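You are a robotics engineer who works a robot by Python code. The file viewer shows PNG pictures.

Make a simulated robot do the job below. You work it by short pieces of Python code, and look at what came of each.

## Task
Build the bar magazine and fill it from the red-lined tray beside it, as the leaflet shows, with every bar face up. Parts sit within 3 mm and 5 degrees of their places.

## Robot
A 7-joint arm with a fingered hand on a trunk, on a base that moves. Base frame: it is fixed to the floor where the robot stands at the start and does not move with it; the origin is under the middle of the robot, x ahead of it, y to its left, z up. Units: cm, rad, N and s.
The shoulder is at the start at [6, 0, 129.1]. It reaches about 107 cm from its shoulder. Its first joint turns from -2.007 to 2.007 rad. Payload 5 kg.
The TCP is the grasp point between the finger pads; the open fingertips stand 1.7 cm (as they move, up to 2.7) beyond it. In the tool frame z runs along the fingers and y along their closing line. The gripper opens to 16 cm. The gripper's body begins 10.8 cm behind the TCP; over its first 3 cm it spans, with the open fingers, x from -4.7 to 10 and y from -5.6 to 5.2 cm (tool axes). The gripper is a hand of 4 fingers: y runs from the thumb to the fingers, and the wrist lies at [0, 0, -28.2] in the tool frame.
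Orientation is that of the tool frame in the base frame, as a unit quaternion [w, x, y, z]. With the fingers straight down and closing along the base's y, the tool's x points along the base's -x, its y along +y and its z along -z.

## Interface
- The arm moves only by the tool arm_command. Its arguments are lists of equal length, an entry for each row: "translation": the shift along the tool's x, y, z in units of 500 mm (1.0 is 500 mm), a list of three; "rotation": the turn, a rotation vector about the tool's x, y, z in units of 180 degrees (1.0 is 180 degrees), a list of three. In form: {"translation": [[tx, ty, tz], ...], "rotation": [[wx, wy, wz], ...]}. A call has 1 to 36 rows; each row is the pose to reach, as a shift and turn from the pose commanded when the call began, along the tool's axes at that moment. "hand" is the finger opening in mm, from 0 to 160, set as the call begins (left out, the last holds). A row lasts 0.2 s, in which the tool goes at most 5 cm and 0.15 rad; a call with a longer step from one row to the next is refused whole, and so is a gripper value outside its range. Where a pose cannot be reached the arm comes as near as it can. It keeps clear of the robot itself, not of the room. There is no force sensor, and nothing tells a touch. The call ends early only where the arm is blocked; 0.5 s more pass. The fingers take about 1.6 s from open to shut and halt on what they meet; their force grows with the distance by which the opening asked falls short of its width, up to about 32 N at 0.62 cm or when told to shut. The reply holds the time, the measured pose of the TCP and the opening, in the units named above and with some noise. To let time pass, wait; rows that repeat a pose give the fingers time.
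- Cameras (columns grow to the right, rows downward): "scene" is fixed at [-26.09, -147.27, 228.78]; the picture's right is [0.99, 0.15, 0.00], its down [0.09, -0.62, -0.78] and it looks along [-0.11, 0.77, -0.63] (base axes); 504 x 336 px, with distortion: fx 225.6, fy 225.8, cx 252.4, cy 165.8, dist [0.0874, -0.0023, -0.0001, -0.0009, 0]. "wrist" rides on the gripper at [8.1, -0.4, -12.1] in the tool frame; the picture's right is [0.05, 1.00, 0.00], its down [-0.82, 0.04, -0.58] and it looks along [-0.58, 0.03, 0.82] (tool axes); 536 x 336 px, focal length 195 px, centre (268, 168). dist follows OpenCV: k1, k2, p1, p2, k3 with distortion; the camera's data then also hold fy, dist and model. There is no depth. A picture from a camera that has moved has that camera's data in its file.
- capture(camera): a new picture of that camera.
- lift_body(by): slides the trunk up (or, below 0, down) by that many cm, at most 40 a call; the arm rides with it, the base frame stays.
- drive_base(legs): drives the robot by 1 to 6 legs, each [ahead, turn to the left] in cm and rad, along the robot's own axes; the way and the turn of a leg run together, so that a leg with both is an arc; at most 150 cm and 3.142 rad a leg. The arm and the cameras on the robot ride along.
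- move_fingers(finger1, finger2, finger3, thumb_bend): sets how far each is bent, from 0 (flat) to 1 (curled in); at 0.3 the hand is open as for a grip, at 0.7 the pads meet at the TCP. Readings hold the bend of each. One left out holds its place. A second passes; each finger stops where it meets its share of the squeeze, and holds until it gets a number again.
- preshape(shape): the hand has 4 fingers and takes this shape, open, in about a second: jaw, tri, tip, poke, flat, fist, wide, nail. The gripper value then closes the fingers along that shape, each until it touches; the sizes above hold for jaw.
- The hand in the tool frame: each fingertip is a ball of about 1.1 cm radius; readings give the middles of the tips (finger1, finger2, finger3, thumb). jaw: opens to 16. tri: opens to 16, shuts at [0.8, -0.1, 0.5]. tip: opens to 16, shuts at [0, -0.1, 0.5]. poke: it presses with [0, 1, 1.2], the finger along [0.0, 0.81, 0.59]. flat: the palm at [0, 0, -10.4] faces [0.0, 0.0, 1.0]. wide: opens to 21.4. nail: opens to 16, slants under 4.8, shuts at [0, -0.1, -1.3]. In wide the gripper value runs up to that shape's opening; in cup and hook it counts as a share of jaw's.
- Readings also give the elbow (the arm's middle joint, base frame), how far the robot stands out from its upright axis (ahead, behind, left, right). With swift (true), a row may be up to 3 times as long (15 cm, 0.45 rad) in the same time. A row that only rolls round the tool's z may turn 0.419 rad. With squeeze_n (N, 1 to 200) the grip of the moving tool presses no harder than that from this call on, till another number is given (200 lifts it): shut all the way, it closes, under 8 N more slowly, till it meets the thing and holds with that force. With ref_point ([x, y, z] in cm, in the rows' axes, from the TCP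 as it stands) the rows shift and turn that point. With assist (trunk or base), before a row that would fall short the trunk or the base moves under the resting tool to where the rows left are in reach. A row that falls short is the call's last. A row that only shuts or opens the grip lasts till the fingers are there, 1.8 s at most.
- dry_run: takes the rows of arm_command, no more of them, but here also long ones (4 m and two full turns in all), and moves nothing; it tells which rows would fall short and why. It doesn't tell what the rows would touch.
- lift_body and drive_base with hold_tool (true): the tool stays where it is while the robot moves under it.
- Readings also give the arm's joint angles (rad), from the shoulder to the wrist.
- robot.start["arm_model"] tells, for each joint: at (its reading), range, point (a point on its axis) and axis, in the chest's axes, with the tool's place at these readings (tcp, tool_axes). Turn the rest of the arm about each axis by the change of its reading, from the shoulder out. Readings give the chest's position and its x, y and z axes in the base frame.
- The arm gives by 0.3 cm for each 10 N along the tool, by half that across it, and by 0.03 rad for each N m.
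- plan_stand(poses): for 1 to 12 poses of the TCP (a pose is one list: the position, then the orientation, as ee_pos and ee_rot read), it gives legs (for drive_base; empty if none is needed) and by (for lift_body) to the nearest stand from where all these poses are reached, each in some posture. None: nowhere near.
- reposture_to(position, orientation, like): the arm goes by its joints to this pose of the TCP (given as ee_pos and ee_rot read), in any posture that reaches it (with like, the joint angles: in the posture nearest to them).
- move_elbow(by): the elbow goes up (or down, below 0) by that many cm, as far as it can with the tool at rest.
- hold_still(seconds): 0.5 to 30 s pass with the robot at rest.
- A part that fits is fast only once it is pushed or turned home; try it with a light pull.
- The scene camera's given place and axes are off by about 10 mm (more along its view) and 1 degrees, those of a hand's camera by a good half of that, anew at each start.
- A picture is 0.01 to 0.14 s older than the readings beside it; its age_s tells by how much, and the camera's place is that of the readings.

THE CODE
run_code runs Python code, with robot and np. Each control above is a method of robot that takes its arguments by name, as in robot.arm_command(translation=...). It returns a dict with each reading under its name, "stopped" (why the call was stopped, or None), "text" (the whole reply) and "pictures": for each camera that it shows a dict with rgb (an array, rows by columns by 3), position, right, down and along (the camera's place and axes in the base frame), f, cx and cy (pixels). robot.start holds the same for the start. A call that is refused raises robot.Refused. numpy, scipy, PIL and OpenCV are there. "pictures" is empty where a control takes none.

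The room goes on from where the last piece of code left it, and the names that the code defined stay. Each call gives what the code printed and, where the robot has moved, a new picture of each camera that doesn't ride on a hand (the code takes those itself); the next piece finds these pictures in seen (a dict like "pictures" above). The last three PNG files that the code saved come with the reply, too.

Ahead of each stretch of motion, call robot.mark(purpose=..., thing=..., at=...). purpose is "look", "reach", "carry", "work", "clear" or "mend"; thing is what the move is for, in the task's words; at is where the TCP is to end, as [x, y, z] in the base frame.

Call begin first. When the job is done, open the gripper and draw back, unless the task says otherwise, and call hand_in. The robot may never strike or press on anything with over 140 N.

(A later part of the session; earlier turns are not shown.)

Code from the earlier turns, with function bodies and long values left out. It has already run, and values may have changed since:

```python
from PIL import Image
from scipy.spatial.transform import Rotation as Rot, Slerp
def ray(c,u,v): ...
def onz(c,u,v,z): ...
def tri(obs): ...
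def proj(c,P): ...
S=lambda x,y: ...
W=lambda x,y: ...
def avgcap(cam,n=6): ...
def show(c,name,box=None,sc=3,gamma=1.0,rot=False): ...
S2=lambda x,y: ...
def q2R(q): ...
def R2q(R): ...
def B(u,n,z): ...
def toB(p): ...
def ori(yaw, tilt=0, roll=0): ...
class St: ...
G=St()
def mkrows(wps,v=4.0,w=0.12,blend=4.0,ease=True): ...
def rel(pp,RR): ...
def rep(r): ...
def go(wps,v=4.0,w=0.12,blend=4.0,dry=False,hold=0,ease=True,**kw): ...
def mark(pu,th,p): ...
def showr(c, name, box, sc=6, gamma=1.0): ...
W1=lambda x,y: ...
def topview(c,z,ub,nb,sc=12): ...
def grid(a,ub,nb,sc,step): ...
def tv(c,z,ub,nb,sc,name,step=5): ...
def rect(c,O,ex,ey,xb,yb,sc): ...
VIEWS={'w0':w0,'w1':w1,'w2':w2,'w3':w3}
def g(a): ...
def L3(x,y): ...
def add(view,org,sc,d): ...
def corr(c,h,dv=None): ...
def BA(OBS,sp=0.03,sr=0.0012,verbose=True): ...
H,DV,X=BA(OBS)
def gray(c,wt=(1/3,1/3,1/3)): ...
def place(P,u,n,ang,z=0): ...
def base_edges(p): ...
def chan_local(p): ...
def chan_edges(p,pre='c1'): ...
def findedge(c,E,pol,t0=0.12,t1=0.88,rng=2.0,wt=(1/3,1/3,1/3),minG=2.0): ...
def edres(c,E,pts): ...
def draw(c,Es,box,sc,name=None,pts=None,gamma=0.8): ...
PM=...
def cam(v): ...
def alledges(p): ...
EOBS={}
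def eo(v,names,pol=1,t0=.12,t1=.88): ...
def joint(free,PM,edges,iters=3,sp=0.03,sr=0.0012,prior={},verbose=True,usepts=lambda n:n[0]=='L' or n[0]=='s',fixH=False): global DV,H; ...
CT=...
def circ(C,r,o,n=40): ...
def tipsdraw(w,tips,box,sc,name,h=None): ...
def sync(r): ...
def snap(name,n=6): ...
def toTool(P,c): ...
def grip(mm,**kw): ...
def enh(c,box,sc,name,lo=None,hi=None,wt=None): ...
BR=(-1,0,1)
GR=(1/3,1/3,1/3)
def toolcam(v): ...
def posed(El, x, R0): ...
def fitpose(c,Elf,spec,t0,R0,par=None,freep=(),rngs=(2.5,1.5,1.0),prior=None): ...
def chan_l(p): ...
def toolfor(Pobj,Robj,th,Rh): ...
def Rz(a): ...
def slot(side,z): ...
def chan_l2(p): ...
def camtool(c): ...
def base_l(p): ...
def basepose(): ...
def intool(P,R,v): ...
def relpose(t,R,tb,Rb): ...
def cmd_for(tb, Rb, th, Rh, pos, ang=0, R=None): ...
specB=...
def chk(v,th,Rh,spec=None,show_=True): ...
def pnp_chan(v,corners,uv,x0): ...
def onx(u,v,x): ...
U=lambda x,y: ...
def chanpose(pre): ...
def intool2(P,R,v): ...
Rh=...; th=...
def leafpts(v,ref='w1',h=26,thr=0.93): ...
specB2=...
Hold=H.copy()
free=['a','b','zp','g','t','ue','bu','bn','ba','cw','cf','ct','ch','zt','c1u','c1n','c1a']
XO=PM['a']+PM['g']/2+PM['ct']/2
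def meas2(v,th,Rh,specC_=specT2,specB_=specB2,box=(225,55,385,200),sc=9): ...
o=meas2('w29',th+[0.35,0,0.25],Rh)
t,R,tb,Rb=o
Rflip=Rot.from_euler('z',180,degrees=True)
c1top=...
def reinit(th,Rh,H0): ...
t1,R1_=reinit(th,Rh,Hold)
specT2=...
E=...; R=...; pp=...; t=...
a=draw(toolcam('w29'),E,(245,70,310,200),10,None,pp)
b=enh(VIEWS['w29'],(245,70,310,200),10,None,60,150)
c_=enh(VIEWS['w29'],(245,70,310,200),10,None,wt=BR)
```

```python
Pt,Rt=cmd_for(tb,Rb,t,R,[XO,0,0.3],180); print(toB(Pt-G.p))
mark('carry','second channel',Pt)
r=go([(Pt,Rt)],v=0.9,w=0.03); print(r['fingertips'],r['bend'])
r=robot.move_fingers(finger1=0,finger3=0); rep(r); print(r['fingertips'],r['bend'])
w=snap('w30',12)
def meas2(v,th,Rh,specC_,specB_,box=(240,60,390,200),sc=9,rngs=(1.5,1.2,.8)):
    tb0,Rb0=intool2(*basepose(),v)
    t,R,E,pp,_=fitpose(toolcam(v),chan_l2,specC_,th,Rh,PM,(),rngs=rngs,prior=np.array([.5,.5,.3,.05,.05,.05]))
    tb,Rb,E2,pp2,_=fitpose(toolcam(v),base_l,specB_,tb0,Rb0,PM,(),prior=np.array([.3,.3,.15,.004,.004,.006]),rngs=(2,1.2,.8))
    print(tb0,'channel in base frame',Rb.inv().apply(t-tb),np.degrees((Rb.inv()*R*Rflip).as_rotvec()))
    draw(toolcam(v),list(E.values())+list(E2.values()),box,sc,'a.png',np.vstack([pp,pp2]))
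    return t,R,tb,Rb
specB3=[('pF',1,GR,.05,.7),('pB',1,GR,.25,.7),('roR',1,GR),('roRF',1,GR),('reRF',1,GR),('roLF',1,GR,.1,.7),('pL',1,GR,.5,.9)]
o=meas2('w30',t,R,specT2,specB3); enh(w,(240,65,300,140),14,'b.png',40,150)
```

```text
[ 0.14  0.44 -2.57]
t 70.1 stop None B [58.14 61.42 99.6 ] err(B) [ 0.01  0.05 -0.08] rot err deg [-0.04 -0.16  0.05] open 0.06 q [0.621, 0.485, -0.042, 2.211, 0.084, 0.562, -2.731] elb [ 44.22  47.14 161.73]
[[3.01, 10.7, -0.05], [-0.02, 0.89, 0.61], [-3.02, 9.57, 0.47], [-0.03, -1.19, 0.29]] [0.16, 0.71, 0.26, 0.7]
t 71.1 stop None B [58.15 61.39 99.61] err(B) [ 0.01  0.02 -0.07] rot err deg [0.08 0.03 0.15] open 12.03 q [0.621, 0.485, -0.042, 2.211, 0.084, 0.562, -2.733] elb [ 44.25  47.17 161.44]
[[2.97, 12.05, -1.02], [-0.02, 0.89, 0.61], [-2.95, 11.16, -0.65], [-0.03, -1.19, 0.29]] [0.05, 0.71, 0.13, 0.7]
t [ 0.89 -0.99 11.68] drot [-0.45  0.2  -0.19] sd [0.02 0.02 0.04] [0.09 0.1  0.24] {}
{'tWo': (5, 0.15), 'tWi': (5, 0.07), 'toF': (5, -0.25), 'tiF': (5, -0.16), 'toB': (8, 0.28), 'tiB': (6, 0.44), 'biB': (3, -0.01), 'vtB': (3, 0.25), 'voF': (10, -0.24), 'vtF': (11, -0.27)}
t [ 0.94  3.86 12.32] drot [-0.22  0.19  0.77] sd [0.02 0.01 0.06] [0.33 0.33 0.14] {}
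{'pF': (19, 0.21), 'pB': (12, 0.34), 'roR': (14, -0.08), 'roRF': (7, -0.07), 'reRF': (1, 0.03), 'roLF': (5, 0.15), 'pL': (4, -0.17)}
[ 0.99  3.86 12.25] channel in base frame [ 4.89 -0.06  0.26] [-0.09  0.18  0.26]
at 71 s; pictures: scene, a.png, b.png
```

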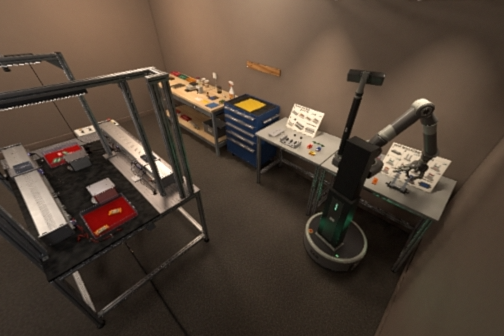

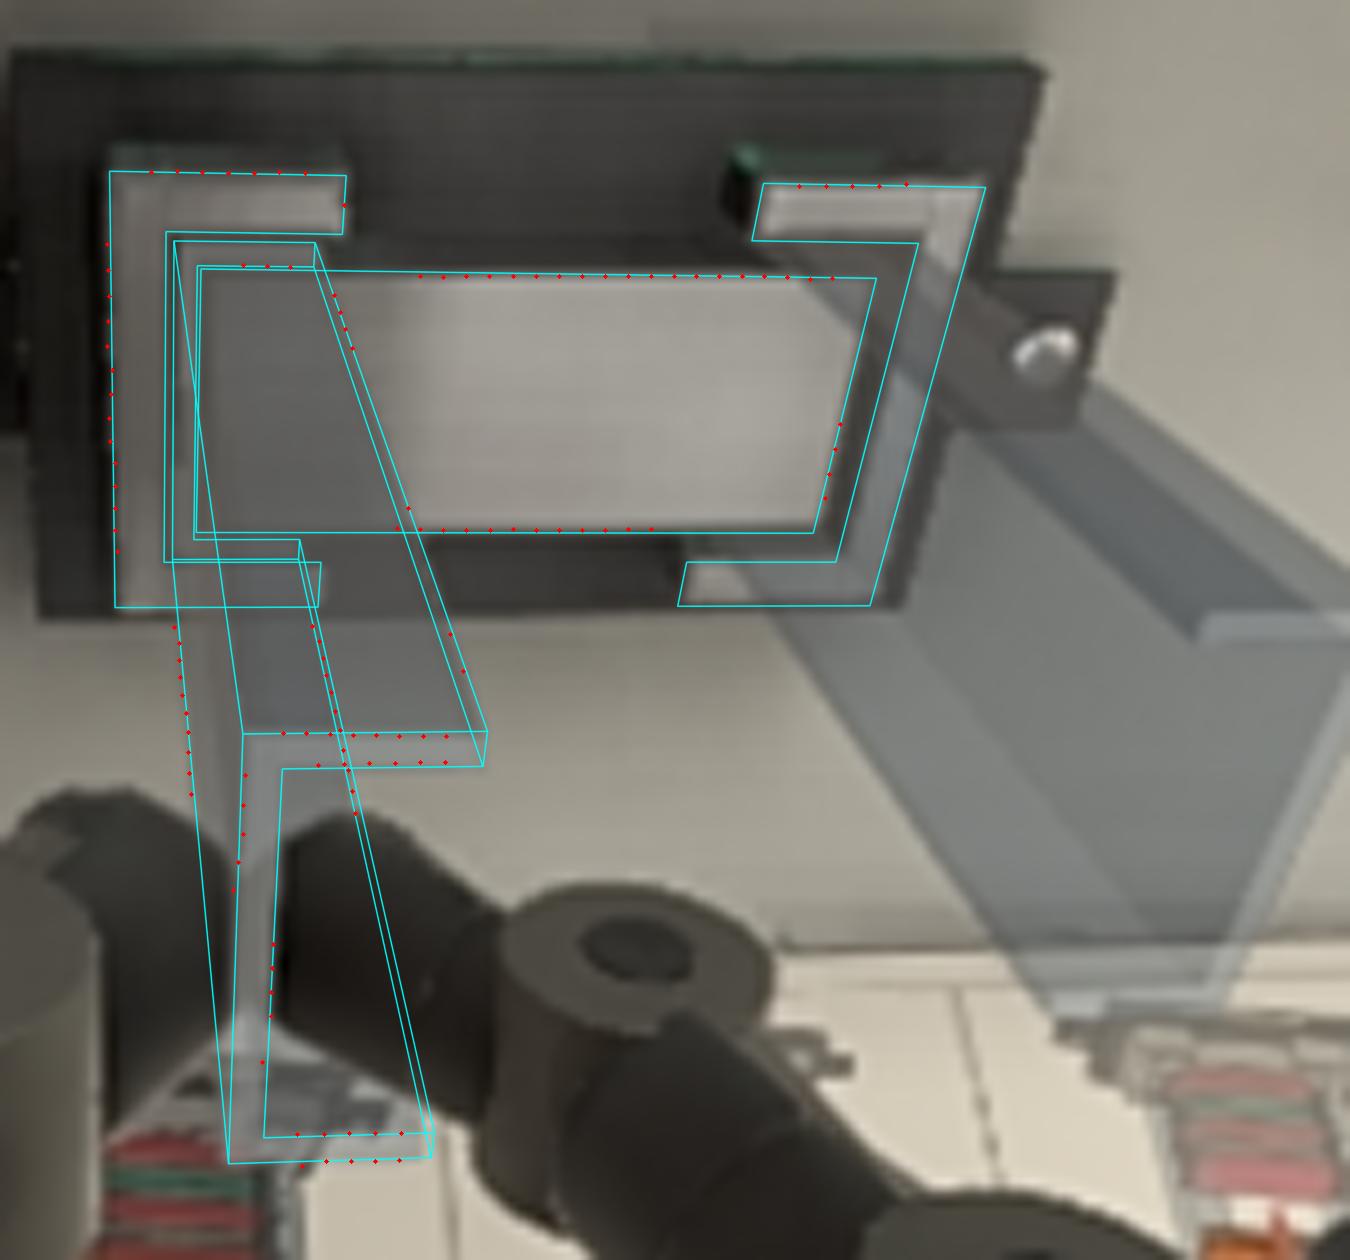

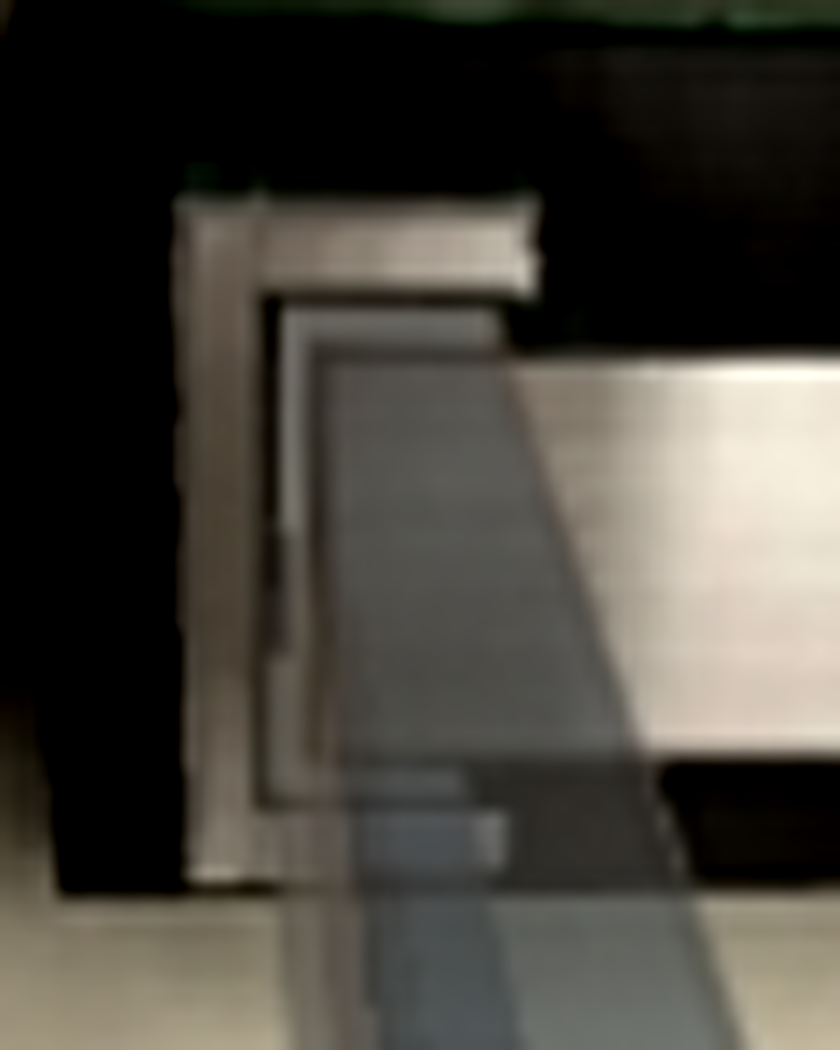

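```python
r=go([(G.p+B(0.01,0.04,-0.9),G.R)],v=0.25,ease=False); print(r['fingertips'],r['bend'])
w=snap('w31',10)
o=meas2('w31',o[0],o[1],[s for s in specT2 if s[0]!='biB'],specB3,rngs=(3,2,1.2,.8)); enh(w,(240,65,300,140),14,'b.png',40,150)
```

```text
t 72.3 stop None B [58.17 61.43 98.66] err(B) [ 0.02  0.02 -0.12] rot err deg [ 0.02 -0.07  0.15] open 12.1 q [0.627, 0.508, -0.035, 2.206, 0.093, 0.541, -2.731] elb [ 44.75  47.42 160.62]
[[3.02, 12.0, -1.11], [-0.02, 0.89, 0.61], [-3.06, 11.39, -0.74], [-0.03, -1.19, 0.29]] [0.04, 0.71, 0.11, 0.7]
t [ 0.92 -0.92 11.69] drot [-0.36  0.28 -0.64] sd [0.12 0.04 0.08] [0.19 0.44 0.36] {}
{'tWo': (3, 0.25), 'tWi': (4, -0.09), 'toF': (4, -0.31), 'tiF': (5, -0.19), 'toB': (8, 0.29), 'tiB': (6, 0.57), 'teB': (1, 0.81), 'vtB': (3, 0.1), 'voF': (9, -0.19), 'vtF': (11, -0.11)}
t [ 0.99  3.99 11.4 ] drot [0.08 0.11 0.24] sd [0.02 0.01 0.05] [0.24 0.26 0.14] {}
{'pF': (19, 0.54), 'pB': (12, 0.21), 'roR': (15, -0.12), 'roRF': (8, -0.09), 'reRF': (2, -0.54), 'roLF': (6, -0.27), 'pL': (4, 0.03)}
[ 1.09  4.12 11.44] channel in base frame [ 4.88 -0.04 -0.69] [-0.34  0.76  0.39]
at 72 s; pictures: scene, a.png, b.png
```

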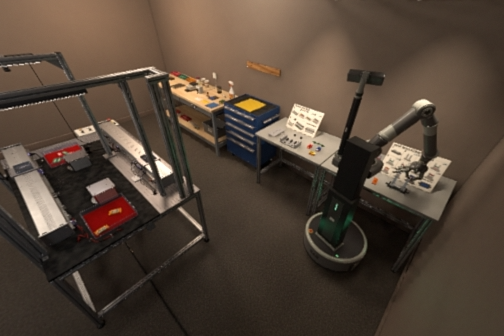

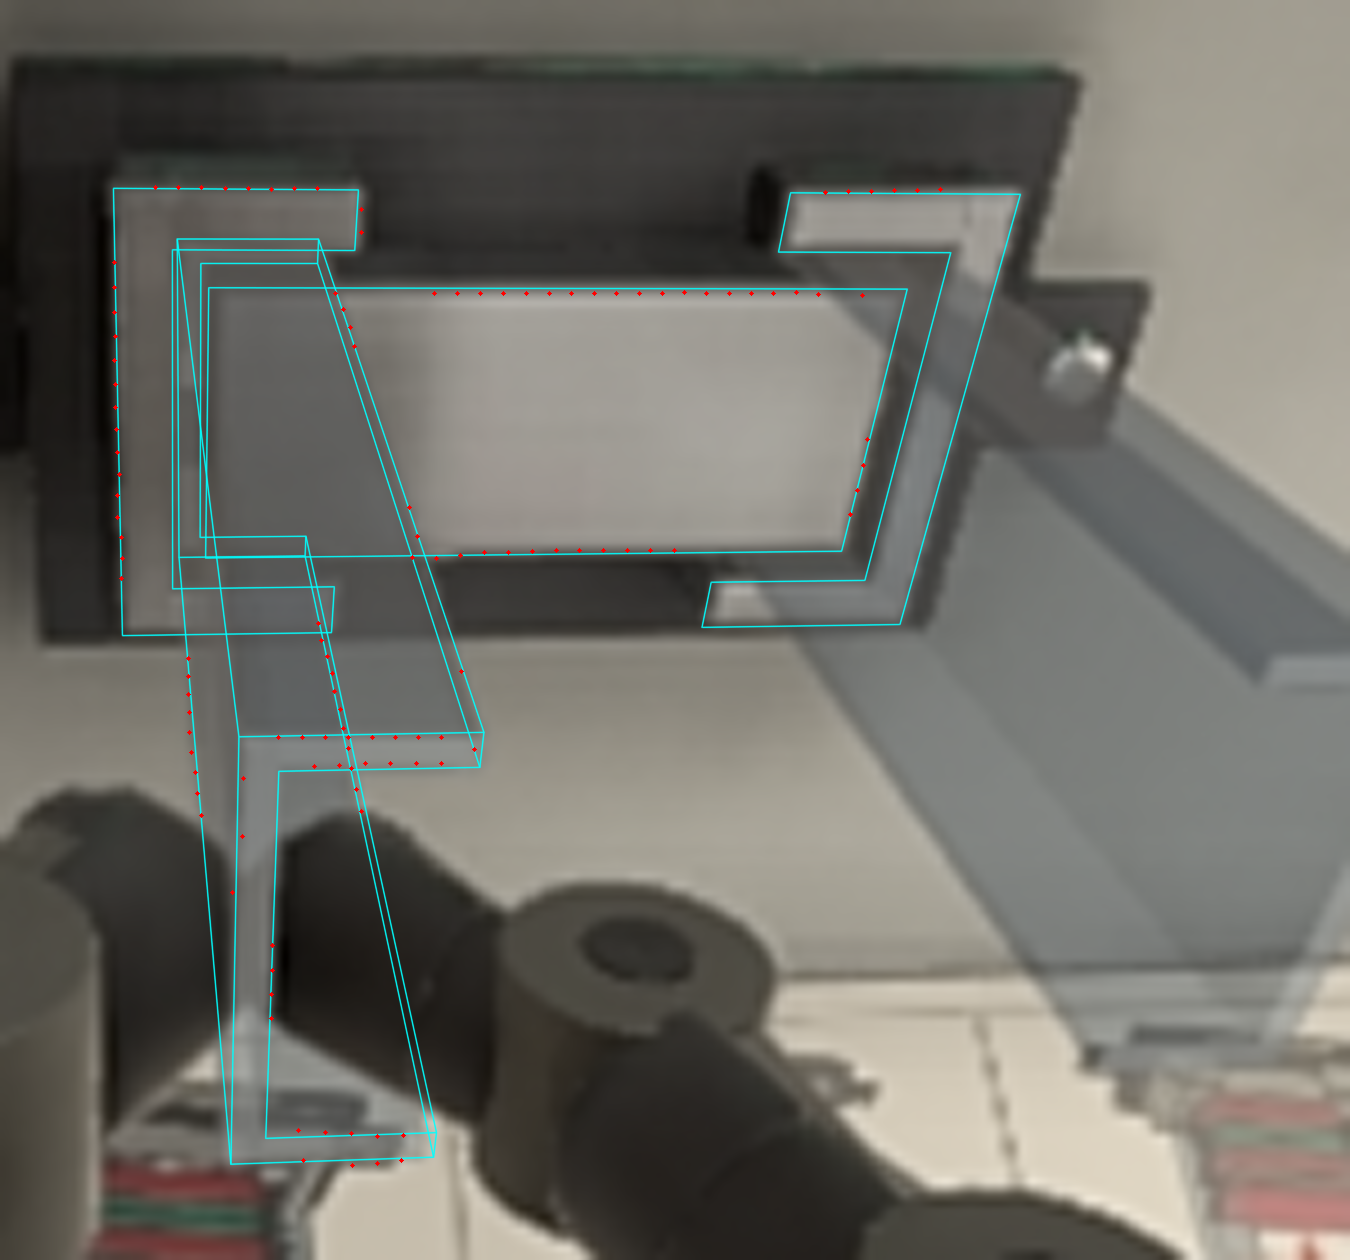

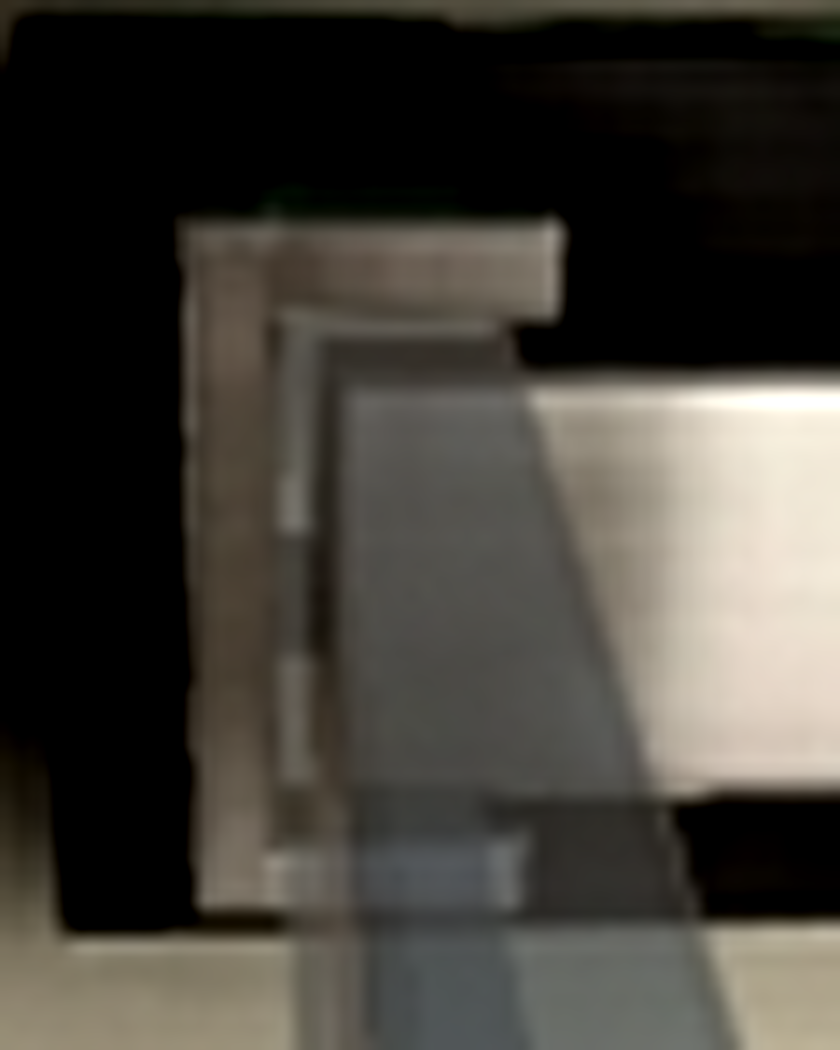

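```python
mark('work','second channel',G.p+[0,0,-1.15])
r=go([(G.p+B(0,0,-1.15),G.R)],v=0.3,ease=False); print(r['fingertips'],r['bend'])
w=snap('w32',10)
o=meas2('w32',o[0]+[0,0,-.1],o[1],[s for s in specT2 if s[0]!='biB'],specB3,rngs=(3,2,1.2,.8))
```

```text
t 73.2 stop None B [58.19 61.48 97.98] err(B) [0.04 0.07 0.35] rot err deg [ 0.12 -0.12  0.05] open 12.07 q [0.632, 0.527, -0.03, 2.204, 0.101, 0.52, -2.728] elb [ 45.61  47.85 160.51]
[[3.02, 12.0, -1.11], [-0.02, 0.89, 0.61], [-3.06, 11.39, -0.74], [-0.08, -1.06, 0.34]] [0.04, 0.71, 0.11, 0.7]
t [ 0.94 -0.85 11.62] drot [-0.19  0.24  0.04] sd [0.11 0.04 0.07] [0.17 0.41 0.31] {}
{'tWo': (5, 0.02), 'tWi': (4, -0.09), 'toF': (3, -0.42), 'tiF': (5, -0.11), 'toB': (8, 0.31), 'tiB': (6, 0.51), 'teB': (1, 0.48), 'vtB': (4, -0.01), 'voF': (11, -0.12), 'vtF': (12, -0.07)}
t [ 1.01  4.09 10.78] drot [-0.03  0.35  0.49] sd [0.02 0.01 0.05] [0.23 0.48 0.13] {}
{'pF': (20, 0.16), 'pB': (12, 0.3), 'roR': (15, -0.17), 'roRF': (8, 0.01), 'reRF': (2, -0.34), 'roLF': (6, 0.02), 'pL': (4, -0.06)}
[ 1.06  4.12 10.7 ] channel in base frame [ 4.85  0.01 -1.22] [-0.32  0.74  0.62]
at 73 s; pictures: scene, a.png
```

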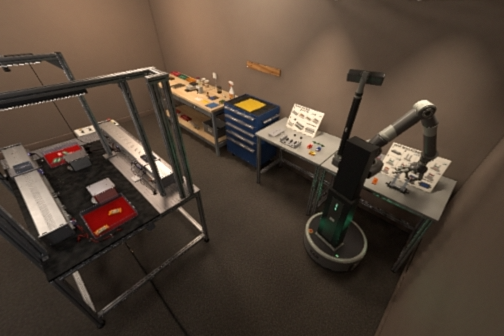

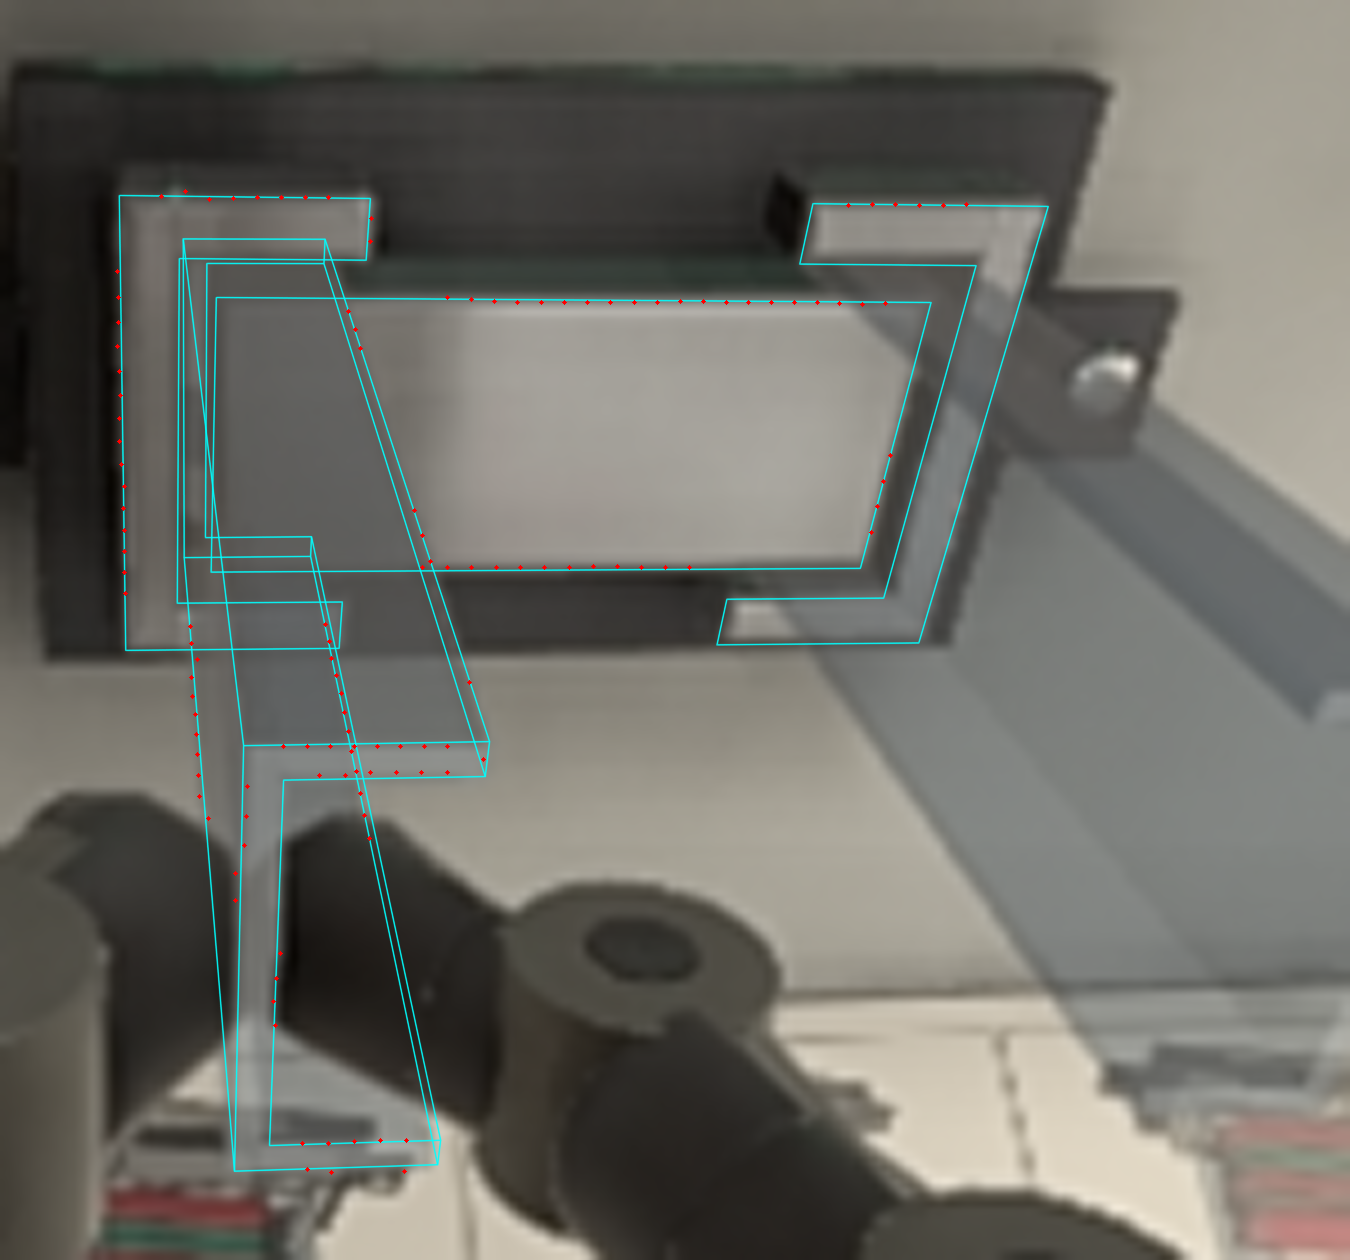

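```python
mark('clear','second channel',G.p+[0,0,6])
r=go([(G.p+[0,0,0.35],G.R)],ease=False,hand=32,hold=3); print(r['fingertips'],r['bend'])
w=snap('w33',6); show(w,'a.png',(200,40,460,240),6)
```

```text
t 74.5 stop None B [58.2  61.28 97.83] err(B) [ 0.05 -0.13 -0.15] rot err deg [ 0.02 -0.06  0.05] open 3.16 q [0.635, 0.529, -0.028, 2.208, 0.103, 0.515, -2.73] elb [ 45.53  48.13 160.2 ]
[[2.97, 12.4, -1.34], [-0.02, 2.61, 0.65], [-2.99, 12.41, -1.41], [-0.05, -2.8, 0.43]] [0.02, 0.62, 0.02, 0.62]
at 74 s; pictures: scene, a.png
```

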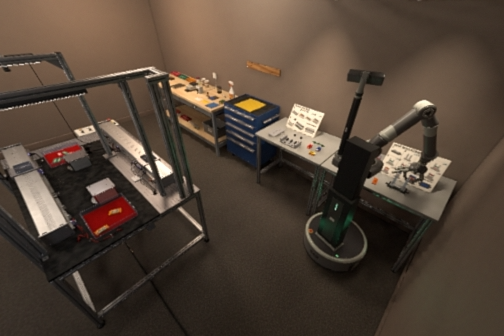

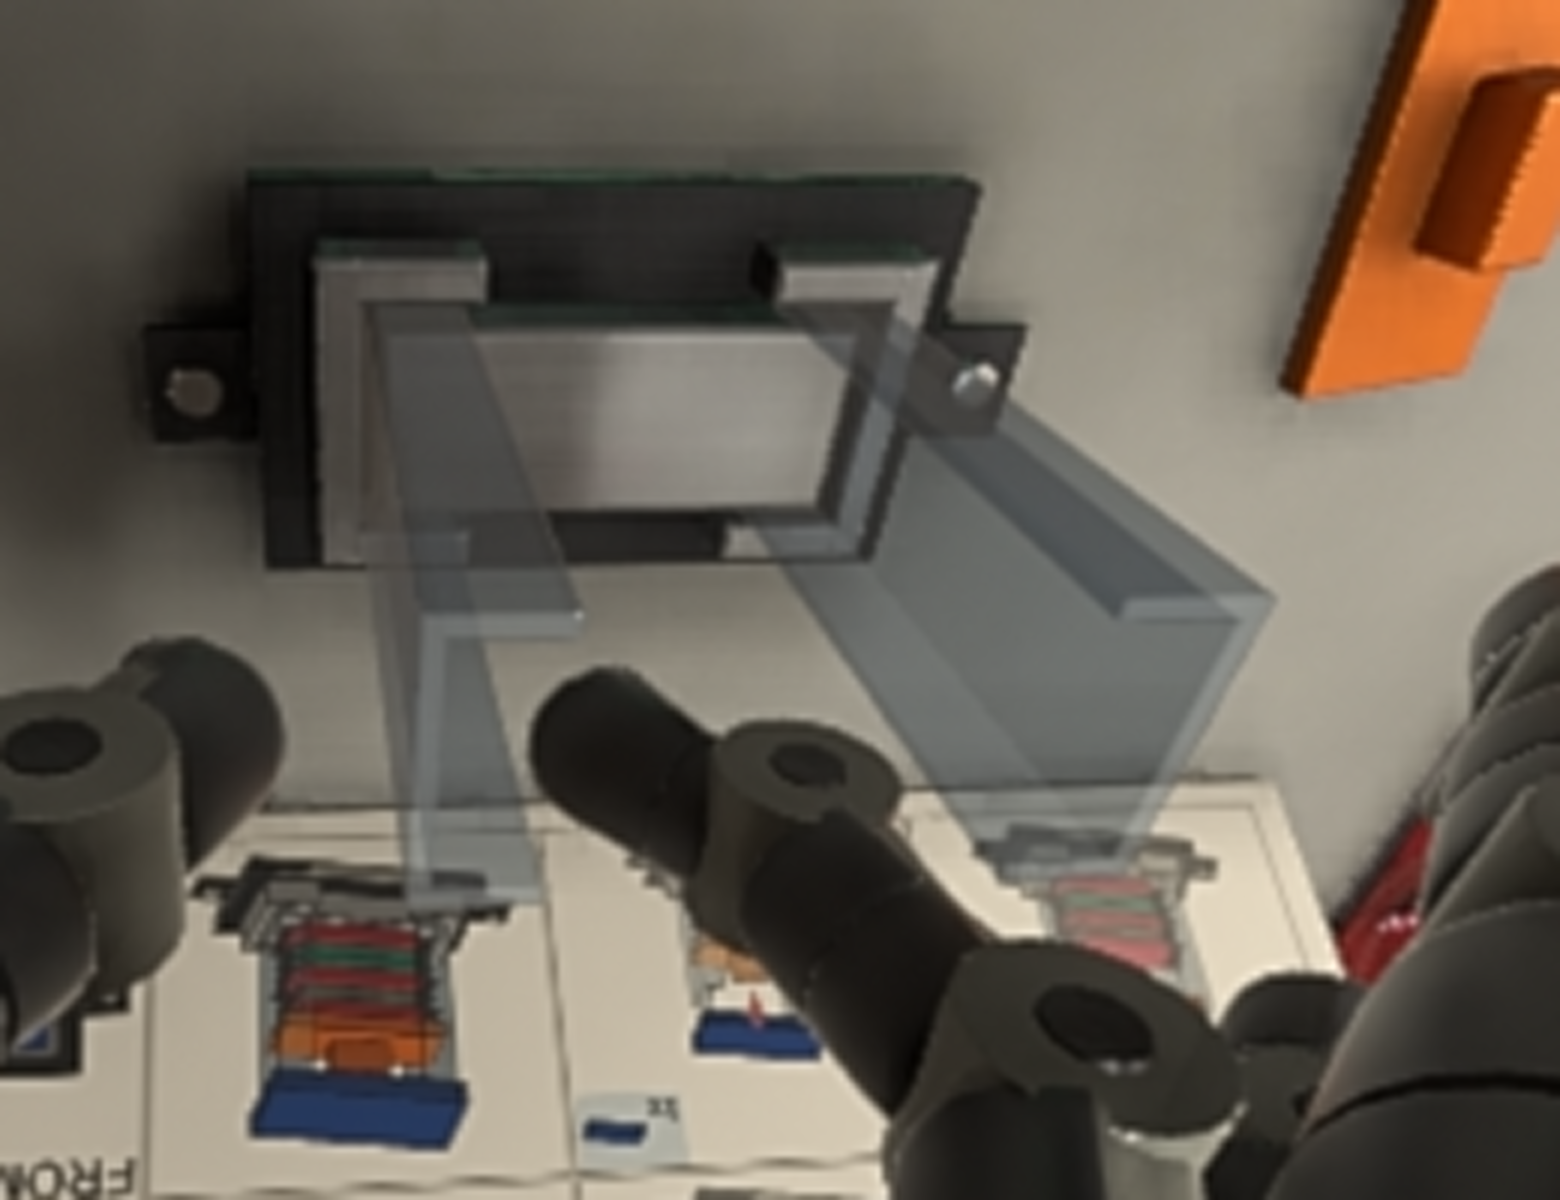

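```python
showr(VIEWS['w24'],'a.png',(135,100,355,305),7,0.8)
showr(VIEWS['w23'],'b.png',(175,75,355,220),8,0.8)
```

```text
at 74 s; pictures: a.png, b.png
```

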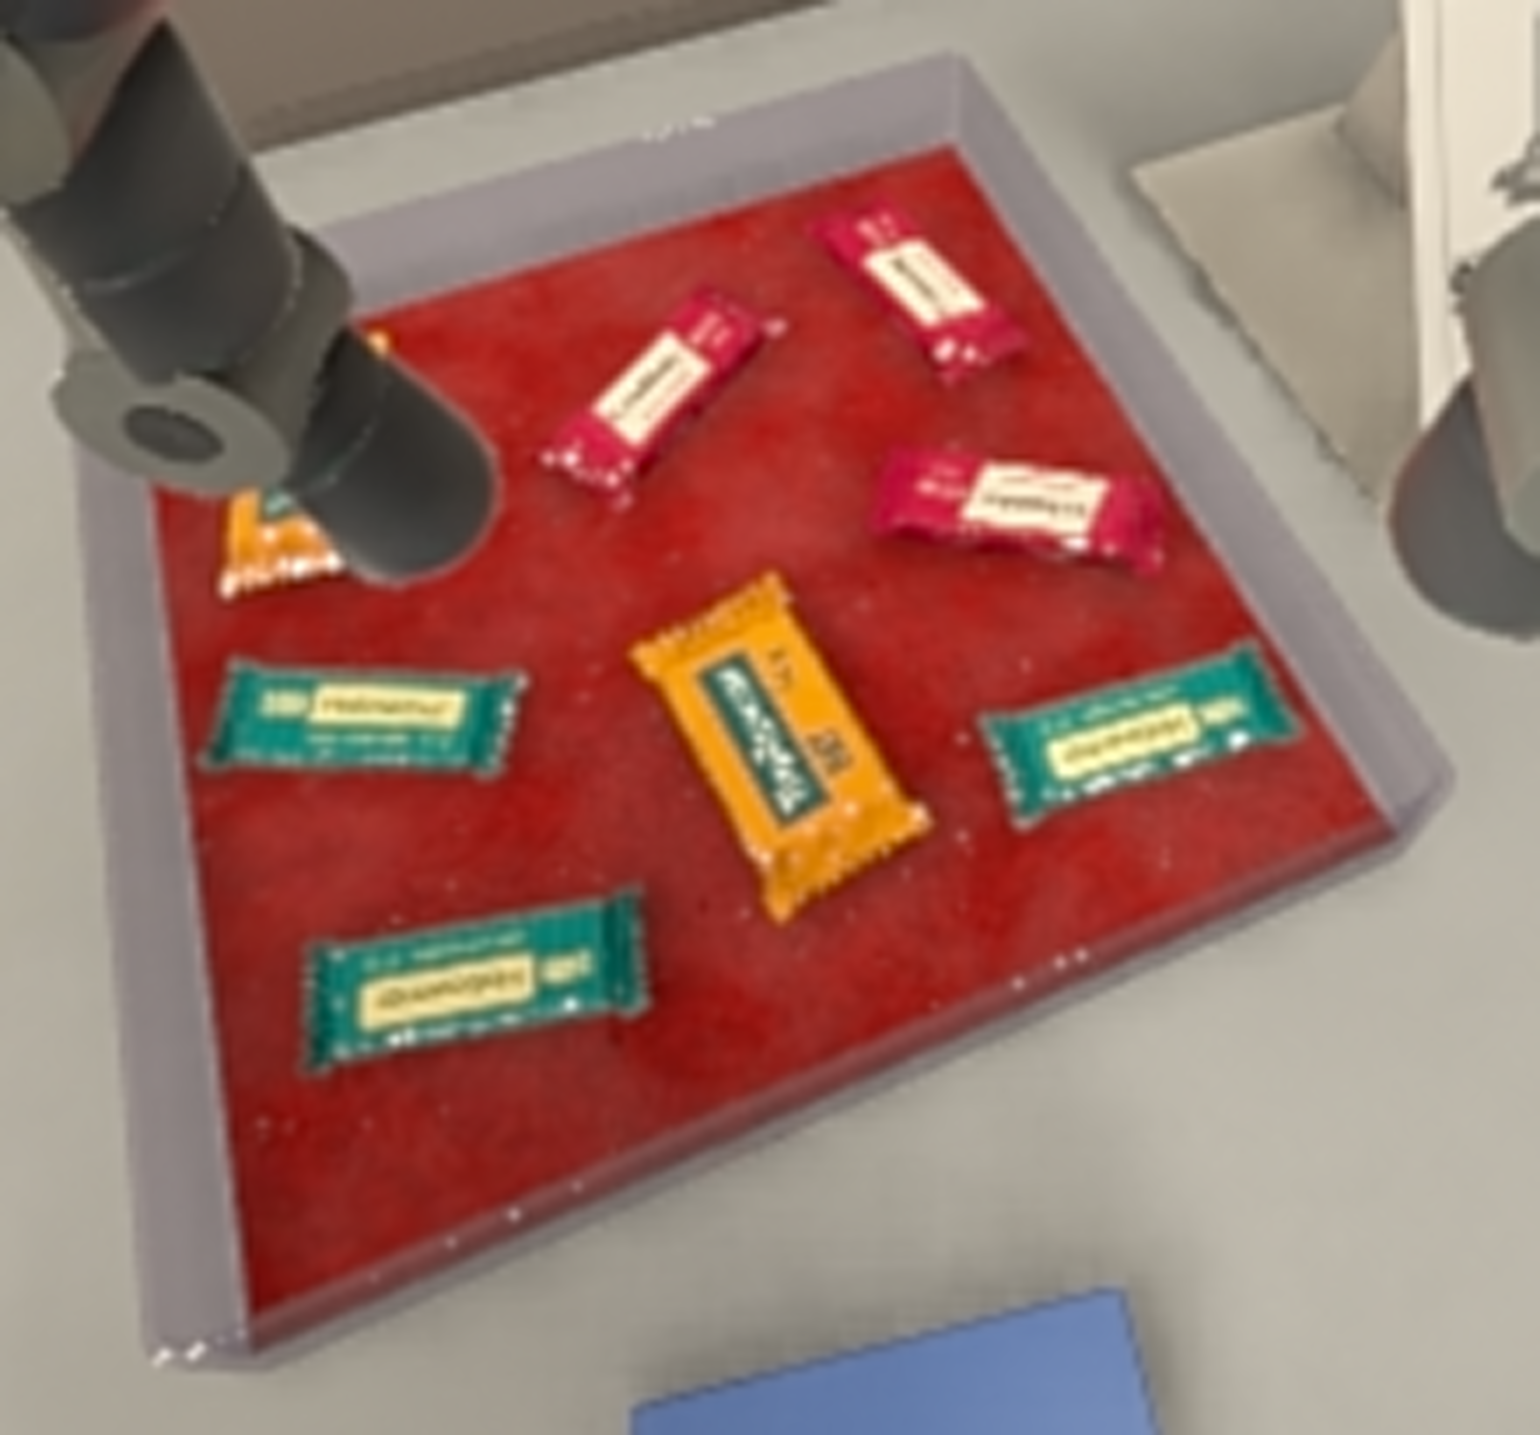

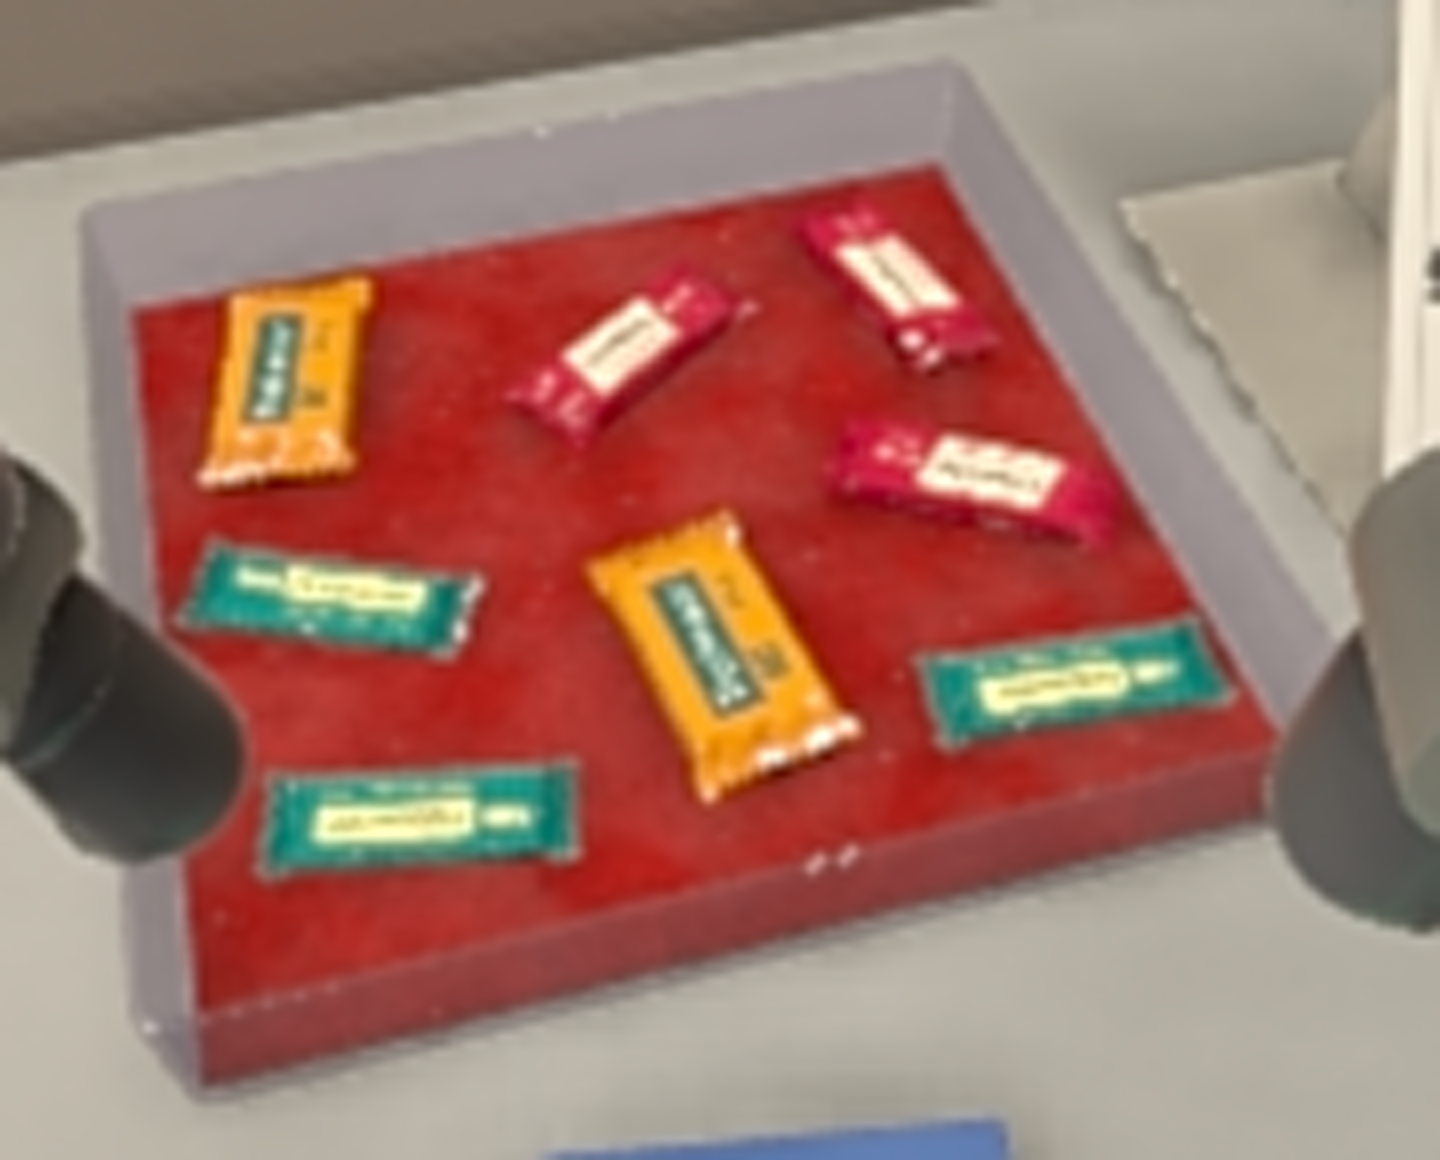

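```python
A24=lambda x,y:(cam('w24'),536-(135+x/7),336-(100+y/7)); A23=lambda x,y:(cam('w23'),536-(175+x/8),336-(75+y/8))
T={}
for n,a,b in [('linerBR',(953,143),(940,160)),('linerFL',(252,1352),(203,1088)),('topBR',(958,48),(950,58)),('topFL',(145,1368),(132,1025)),
 ('Ga1',(978,715),(918,657)),('Ga2',(1013,828),(943,750)),('Ga3',(1302,735),(1235,697)),('Ga4',(1255,640),(1195,617)),('GaLab',(1123,743),(1055,685)),
 ('Gb1',(303,945),(265,770)),('Gb2',(303,1078),(260,882)),('Gb3',(652,1010),(582,858)),('Gb4',(640,887),(578,762)),('GbLab',(447,992),(395,820)),
 ('Gc1',(233,660),(213,538)),('Gc2',(202,772),(177,627)),('Gc3',(497,778),(457,660)),('Gc4',(530,678),(487,577)),('GcLab',(388,708),(355,588)),
 ('Ra1',(887,448),(848,417)),('Ra2',(868,537),(822,490)),('Ra3',(1160,580),(1097,552)),('Ra4',(1165,487),(1117,478)),('RaLab',(1036,497),(990,470)),
 ('Rb1',(540,460),(502,398)),('Rb2',(622,508),(575,452)),('Rb3',(787,326),(757,305)),('Rb4',(705,283),(680,258)),('RbLab',(652,388),(618,347)),
 ('Rc1',(808,228),(797,218)),('Rc2',(945,388),(922,378)),('Rc3',(1032,345),(1003,345)),('Rc4',(895,197),(875,197)),('RcLab',(924,280),(898,276))]:
    p,e=tri([A24(*a),A23(*b)]); T[n]=toB(p); print(n,toB(p),e)
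for n,a in [('linerFR',(1397,830))]: print(n,toB(onz(*A24(*a),85.6)))
print('topFR',toB(onz(*A24(1457,775),89.5)),'linerBL',toB(onz(*A23(130,307),85.6)),'topBL',toB(onz(*A23(80,207),89.5)))
```

```text
linerBR [26.71 94.28 87.18] [0.01, 0.01]
linerFL [-2.45 66.79 85.91] [0.04, 0.04]
topBR [27.33 95.49 90.28] [0.08, 0.08]
topFL [-2.72 66.42 90.27] [0.06, 0.06]
Ga1 [18.15 73.73 86.34] [0.04, 0.04]
Ga2 [17.57 70.37 86.59] [0.04, 0.04]
Ga3 [25.64 69.43 86.95] [0.03, 0.03]
Ga4 [26.13 72.54 86.61] [0.01, 0.01]
GaLab [21.09 71.11 87.16] [0.0, 0.0]
Gb1 [ 0.3  74.66 87.1 ] [0.07, 0.07]
Gb2 [-0.41 71.83 86.3 ] [0.03, 0.03]
Gb3 [ 7.61 69.83 86.72] [0.04, 0.04]
Gb4 [ 8.21 72.87 86.56] [0.04, 0.04]
GbLab [ 3.28 72.11 87.11] [0.05, 0.05]
Gc1 [-0.14 83.26 87.27] [0.05, 0.05]
Gc2 [-1.49 80.46 86.91] [0.09, 0.09]
Gc3 [ 5.72 77.01 86.94] [0.04, 0.04]
Gc4 [ 7.2  79.33 87.34] [0.06, 0.06]
GcLab [ 3.53 79.93 87.47] [0.05, 0.05]
Ra1 [19.09 82.4  87.44] [0.01, 0.01]
Ra2 [17.33 79.68 87.44] [0.02, 0.02]
Ra3 [24.24 75.04 87.35] [0.14, 0.14]
Ra4 [26.27 78.04 86.84] [0.06, 0.06]
RaLab [22.36 78.91 87.51] [0.02, 0.02]
Rb1 [ 9.23 86.52 87.27] [0.16, 0.16]
Rb2 [11.   84.48 86.34] [0.16, 0.16]
Rb3 [18.01 88.27 87.45] [0.04, 0.04]
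Rb4 [16.09 90.65 88.  ] [0.05, 0.05]
RbLab [13.21 87.7  87.36] [0.09, 0.09]
Rc1 [20.09 91.06 88.45] [0.14, 0.14]
Rc2 [22.08 84.28 86.66] [0.19, 0.19]
Rc3 [25.2  84.69 86.86] [0.04, 0.04]
Rc4 [23.26 91.6  88.18] [0.04, 0.04]
RcLab [22.89 88.26 87.48] [0.01, 0.01]
linerFR [27.02 66.5  85.6 ]
topFR [27.32 66.26 89.5 ] linerBL [-2.11 96.92 85.6 ] topBL [-2.44 97.21 89.5 ]
at 74 s; pictures: none, as the robot has not moved
```

```python
Ph=B(13.5,87.5,100); Rh_=ori(33)
wp=[(G.p+[0,0,8],G.R,3.0),(B(28,68,106),ori(60)),(Ph,Rh_)]
mark('reach','red bar',B(13.5,88,87.3))
r=go(wp,blend=6)
r=robot.preshape(shape='jaw'); rep(r)
w=snap('w34',10); show(w,'a.png',None,3,0.8,True)
tv(cam('w34'),86.3,(-5,32),(62,100),36,'b.png');
```

```text
t 78.7 stop None B [ 13.49  87.56 100.05] err(B) [-0.01  0.06  0.05] rot err deg [0.28 0.19 0.15] open 3.22 q [-0.518, 0.71, -0.063, 1.726, -0.148, 0.817, -0.576] elb [ 19.94  59.56 155.69]
t 79.6 stop None B [ 13.53  87.55 100.05] err(B) [0.03 0.05 0.05] rot err deg [0.28 0.19 0.15] open 15.98 q [-0.517, 0.71, -0.063, 1.728, -0.148, 0.813, -0.574] elb [ 19.87  59.78 155.8 ]
at 80 s; pictures: scene, a.png, b.png
```

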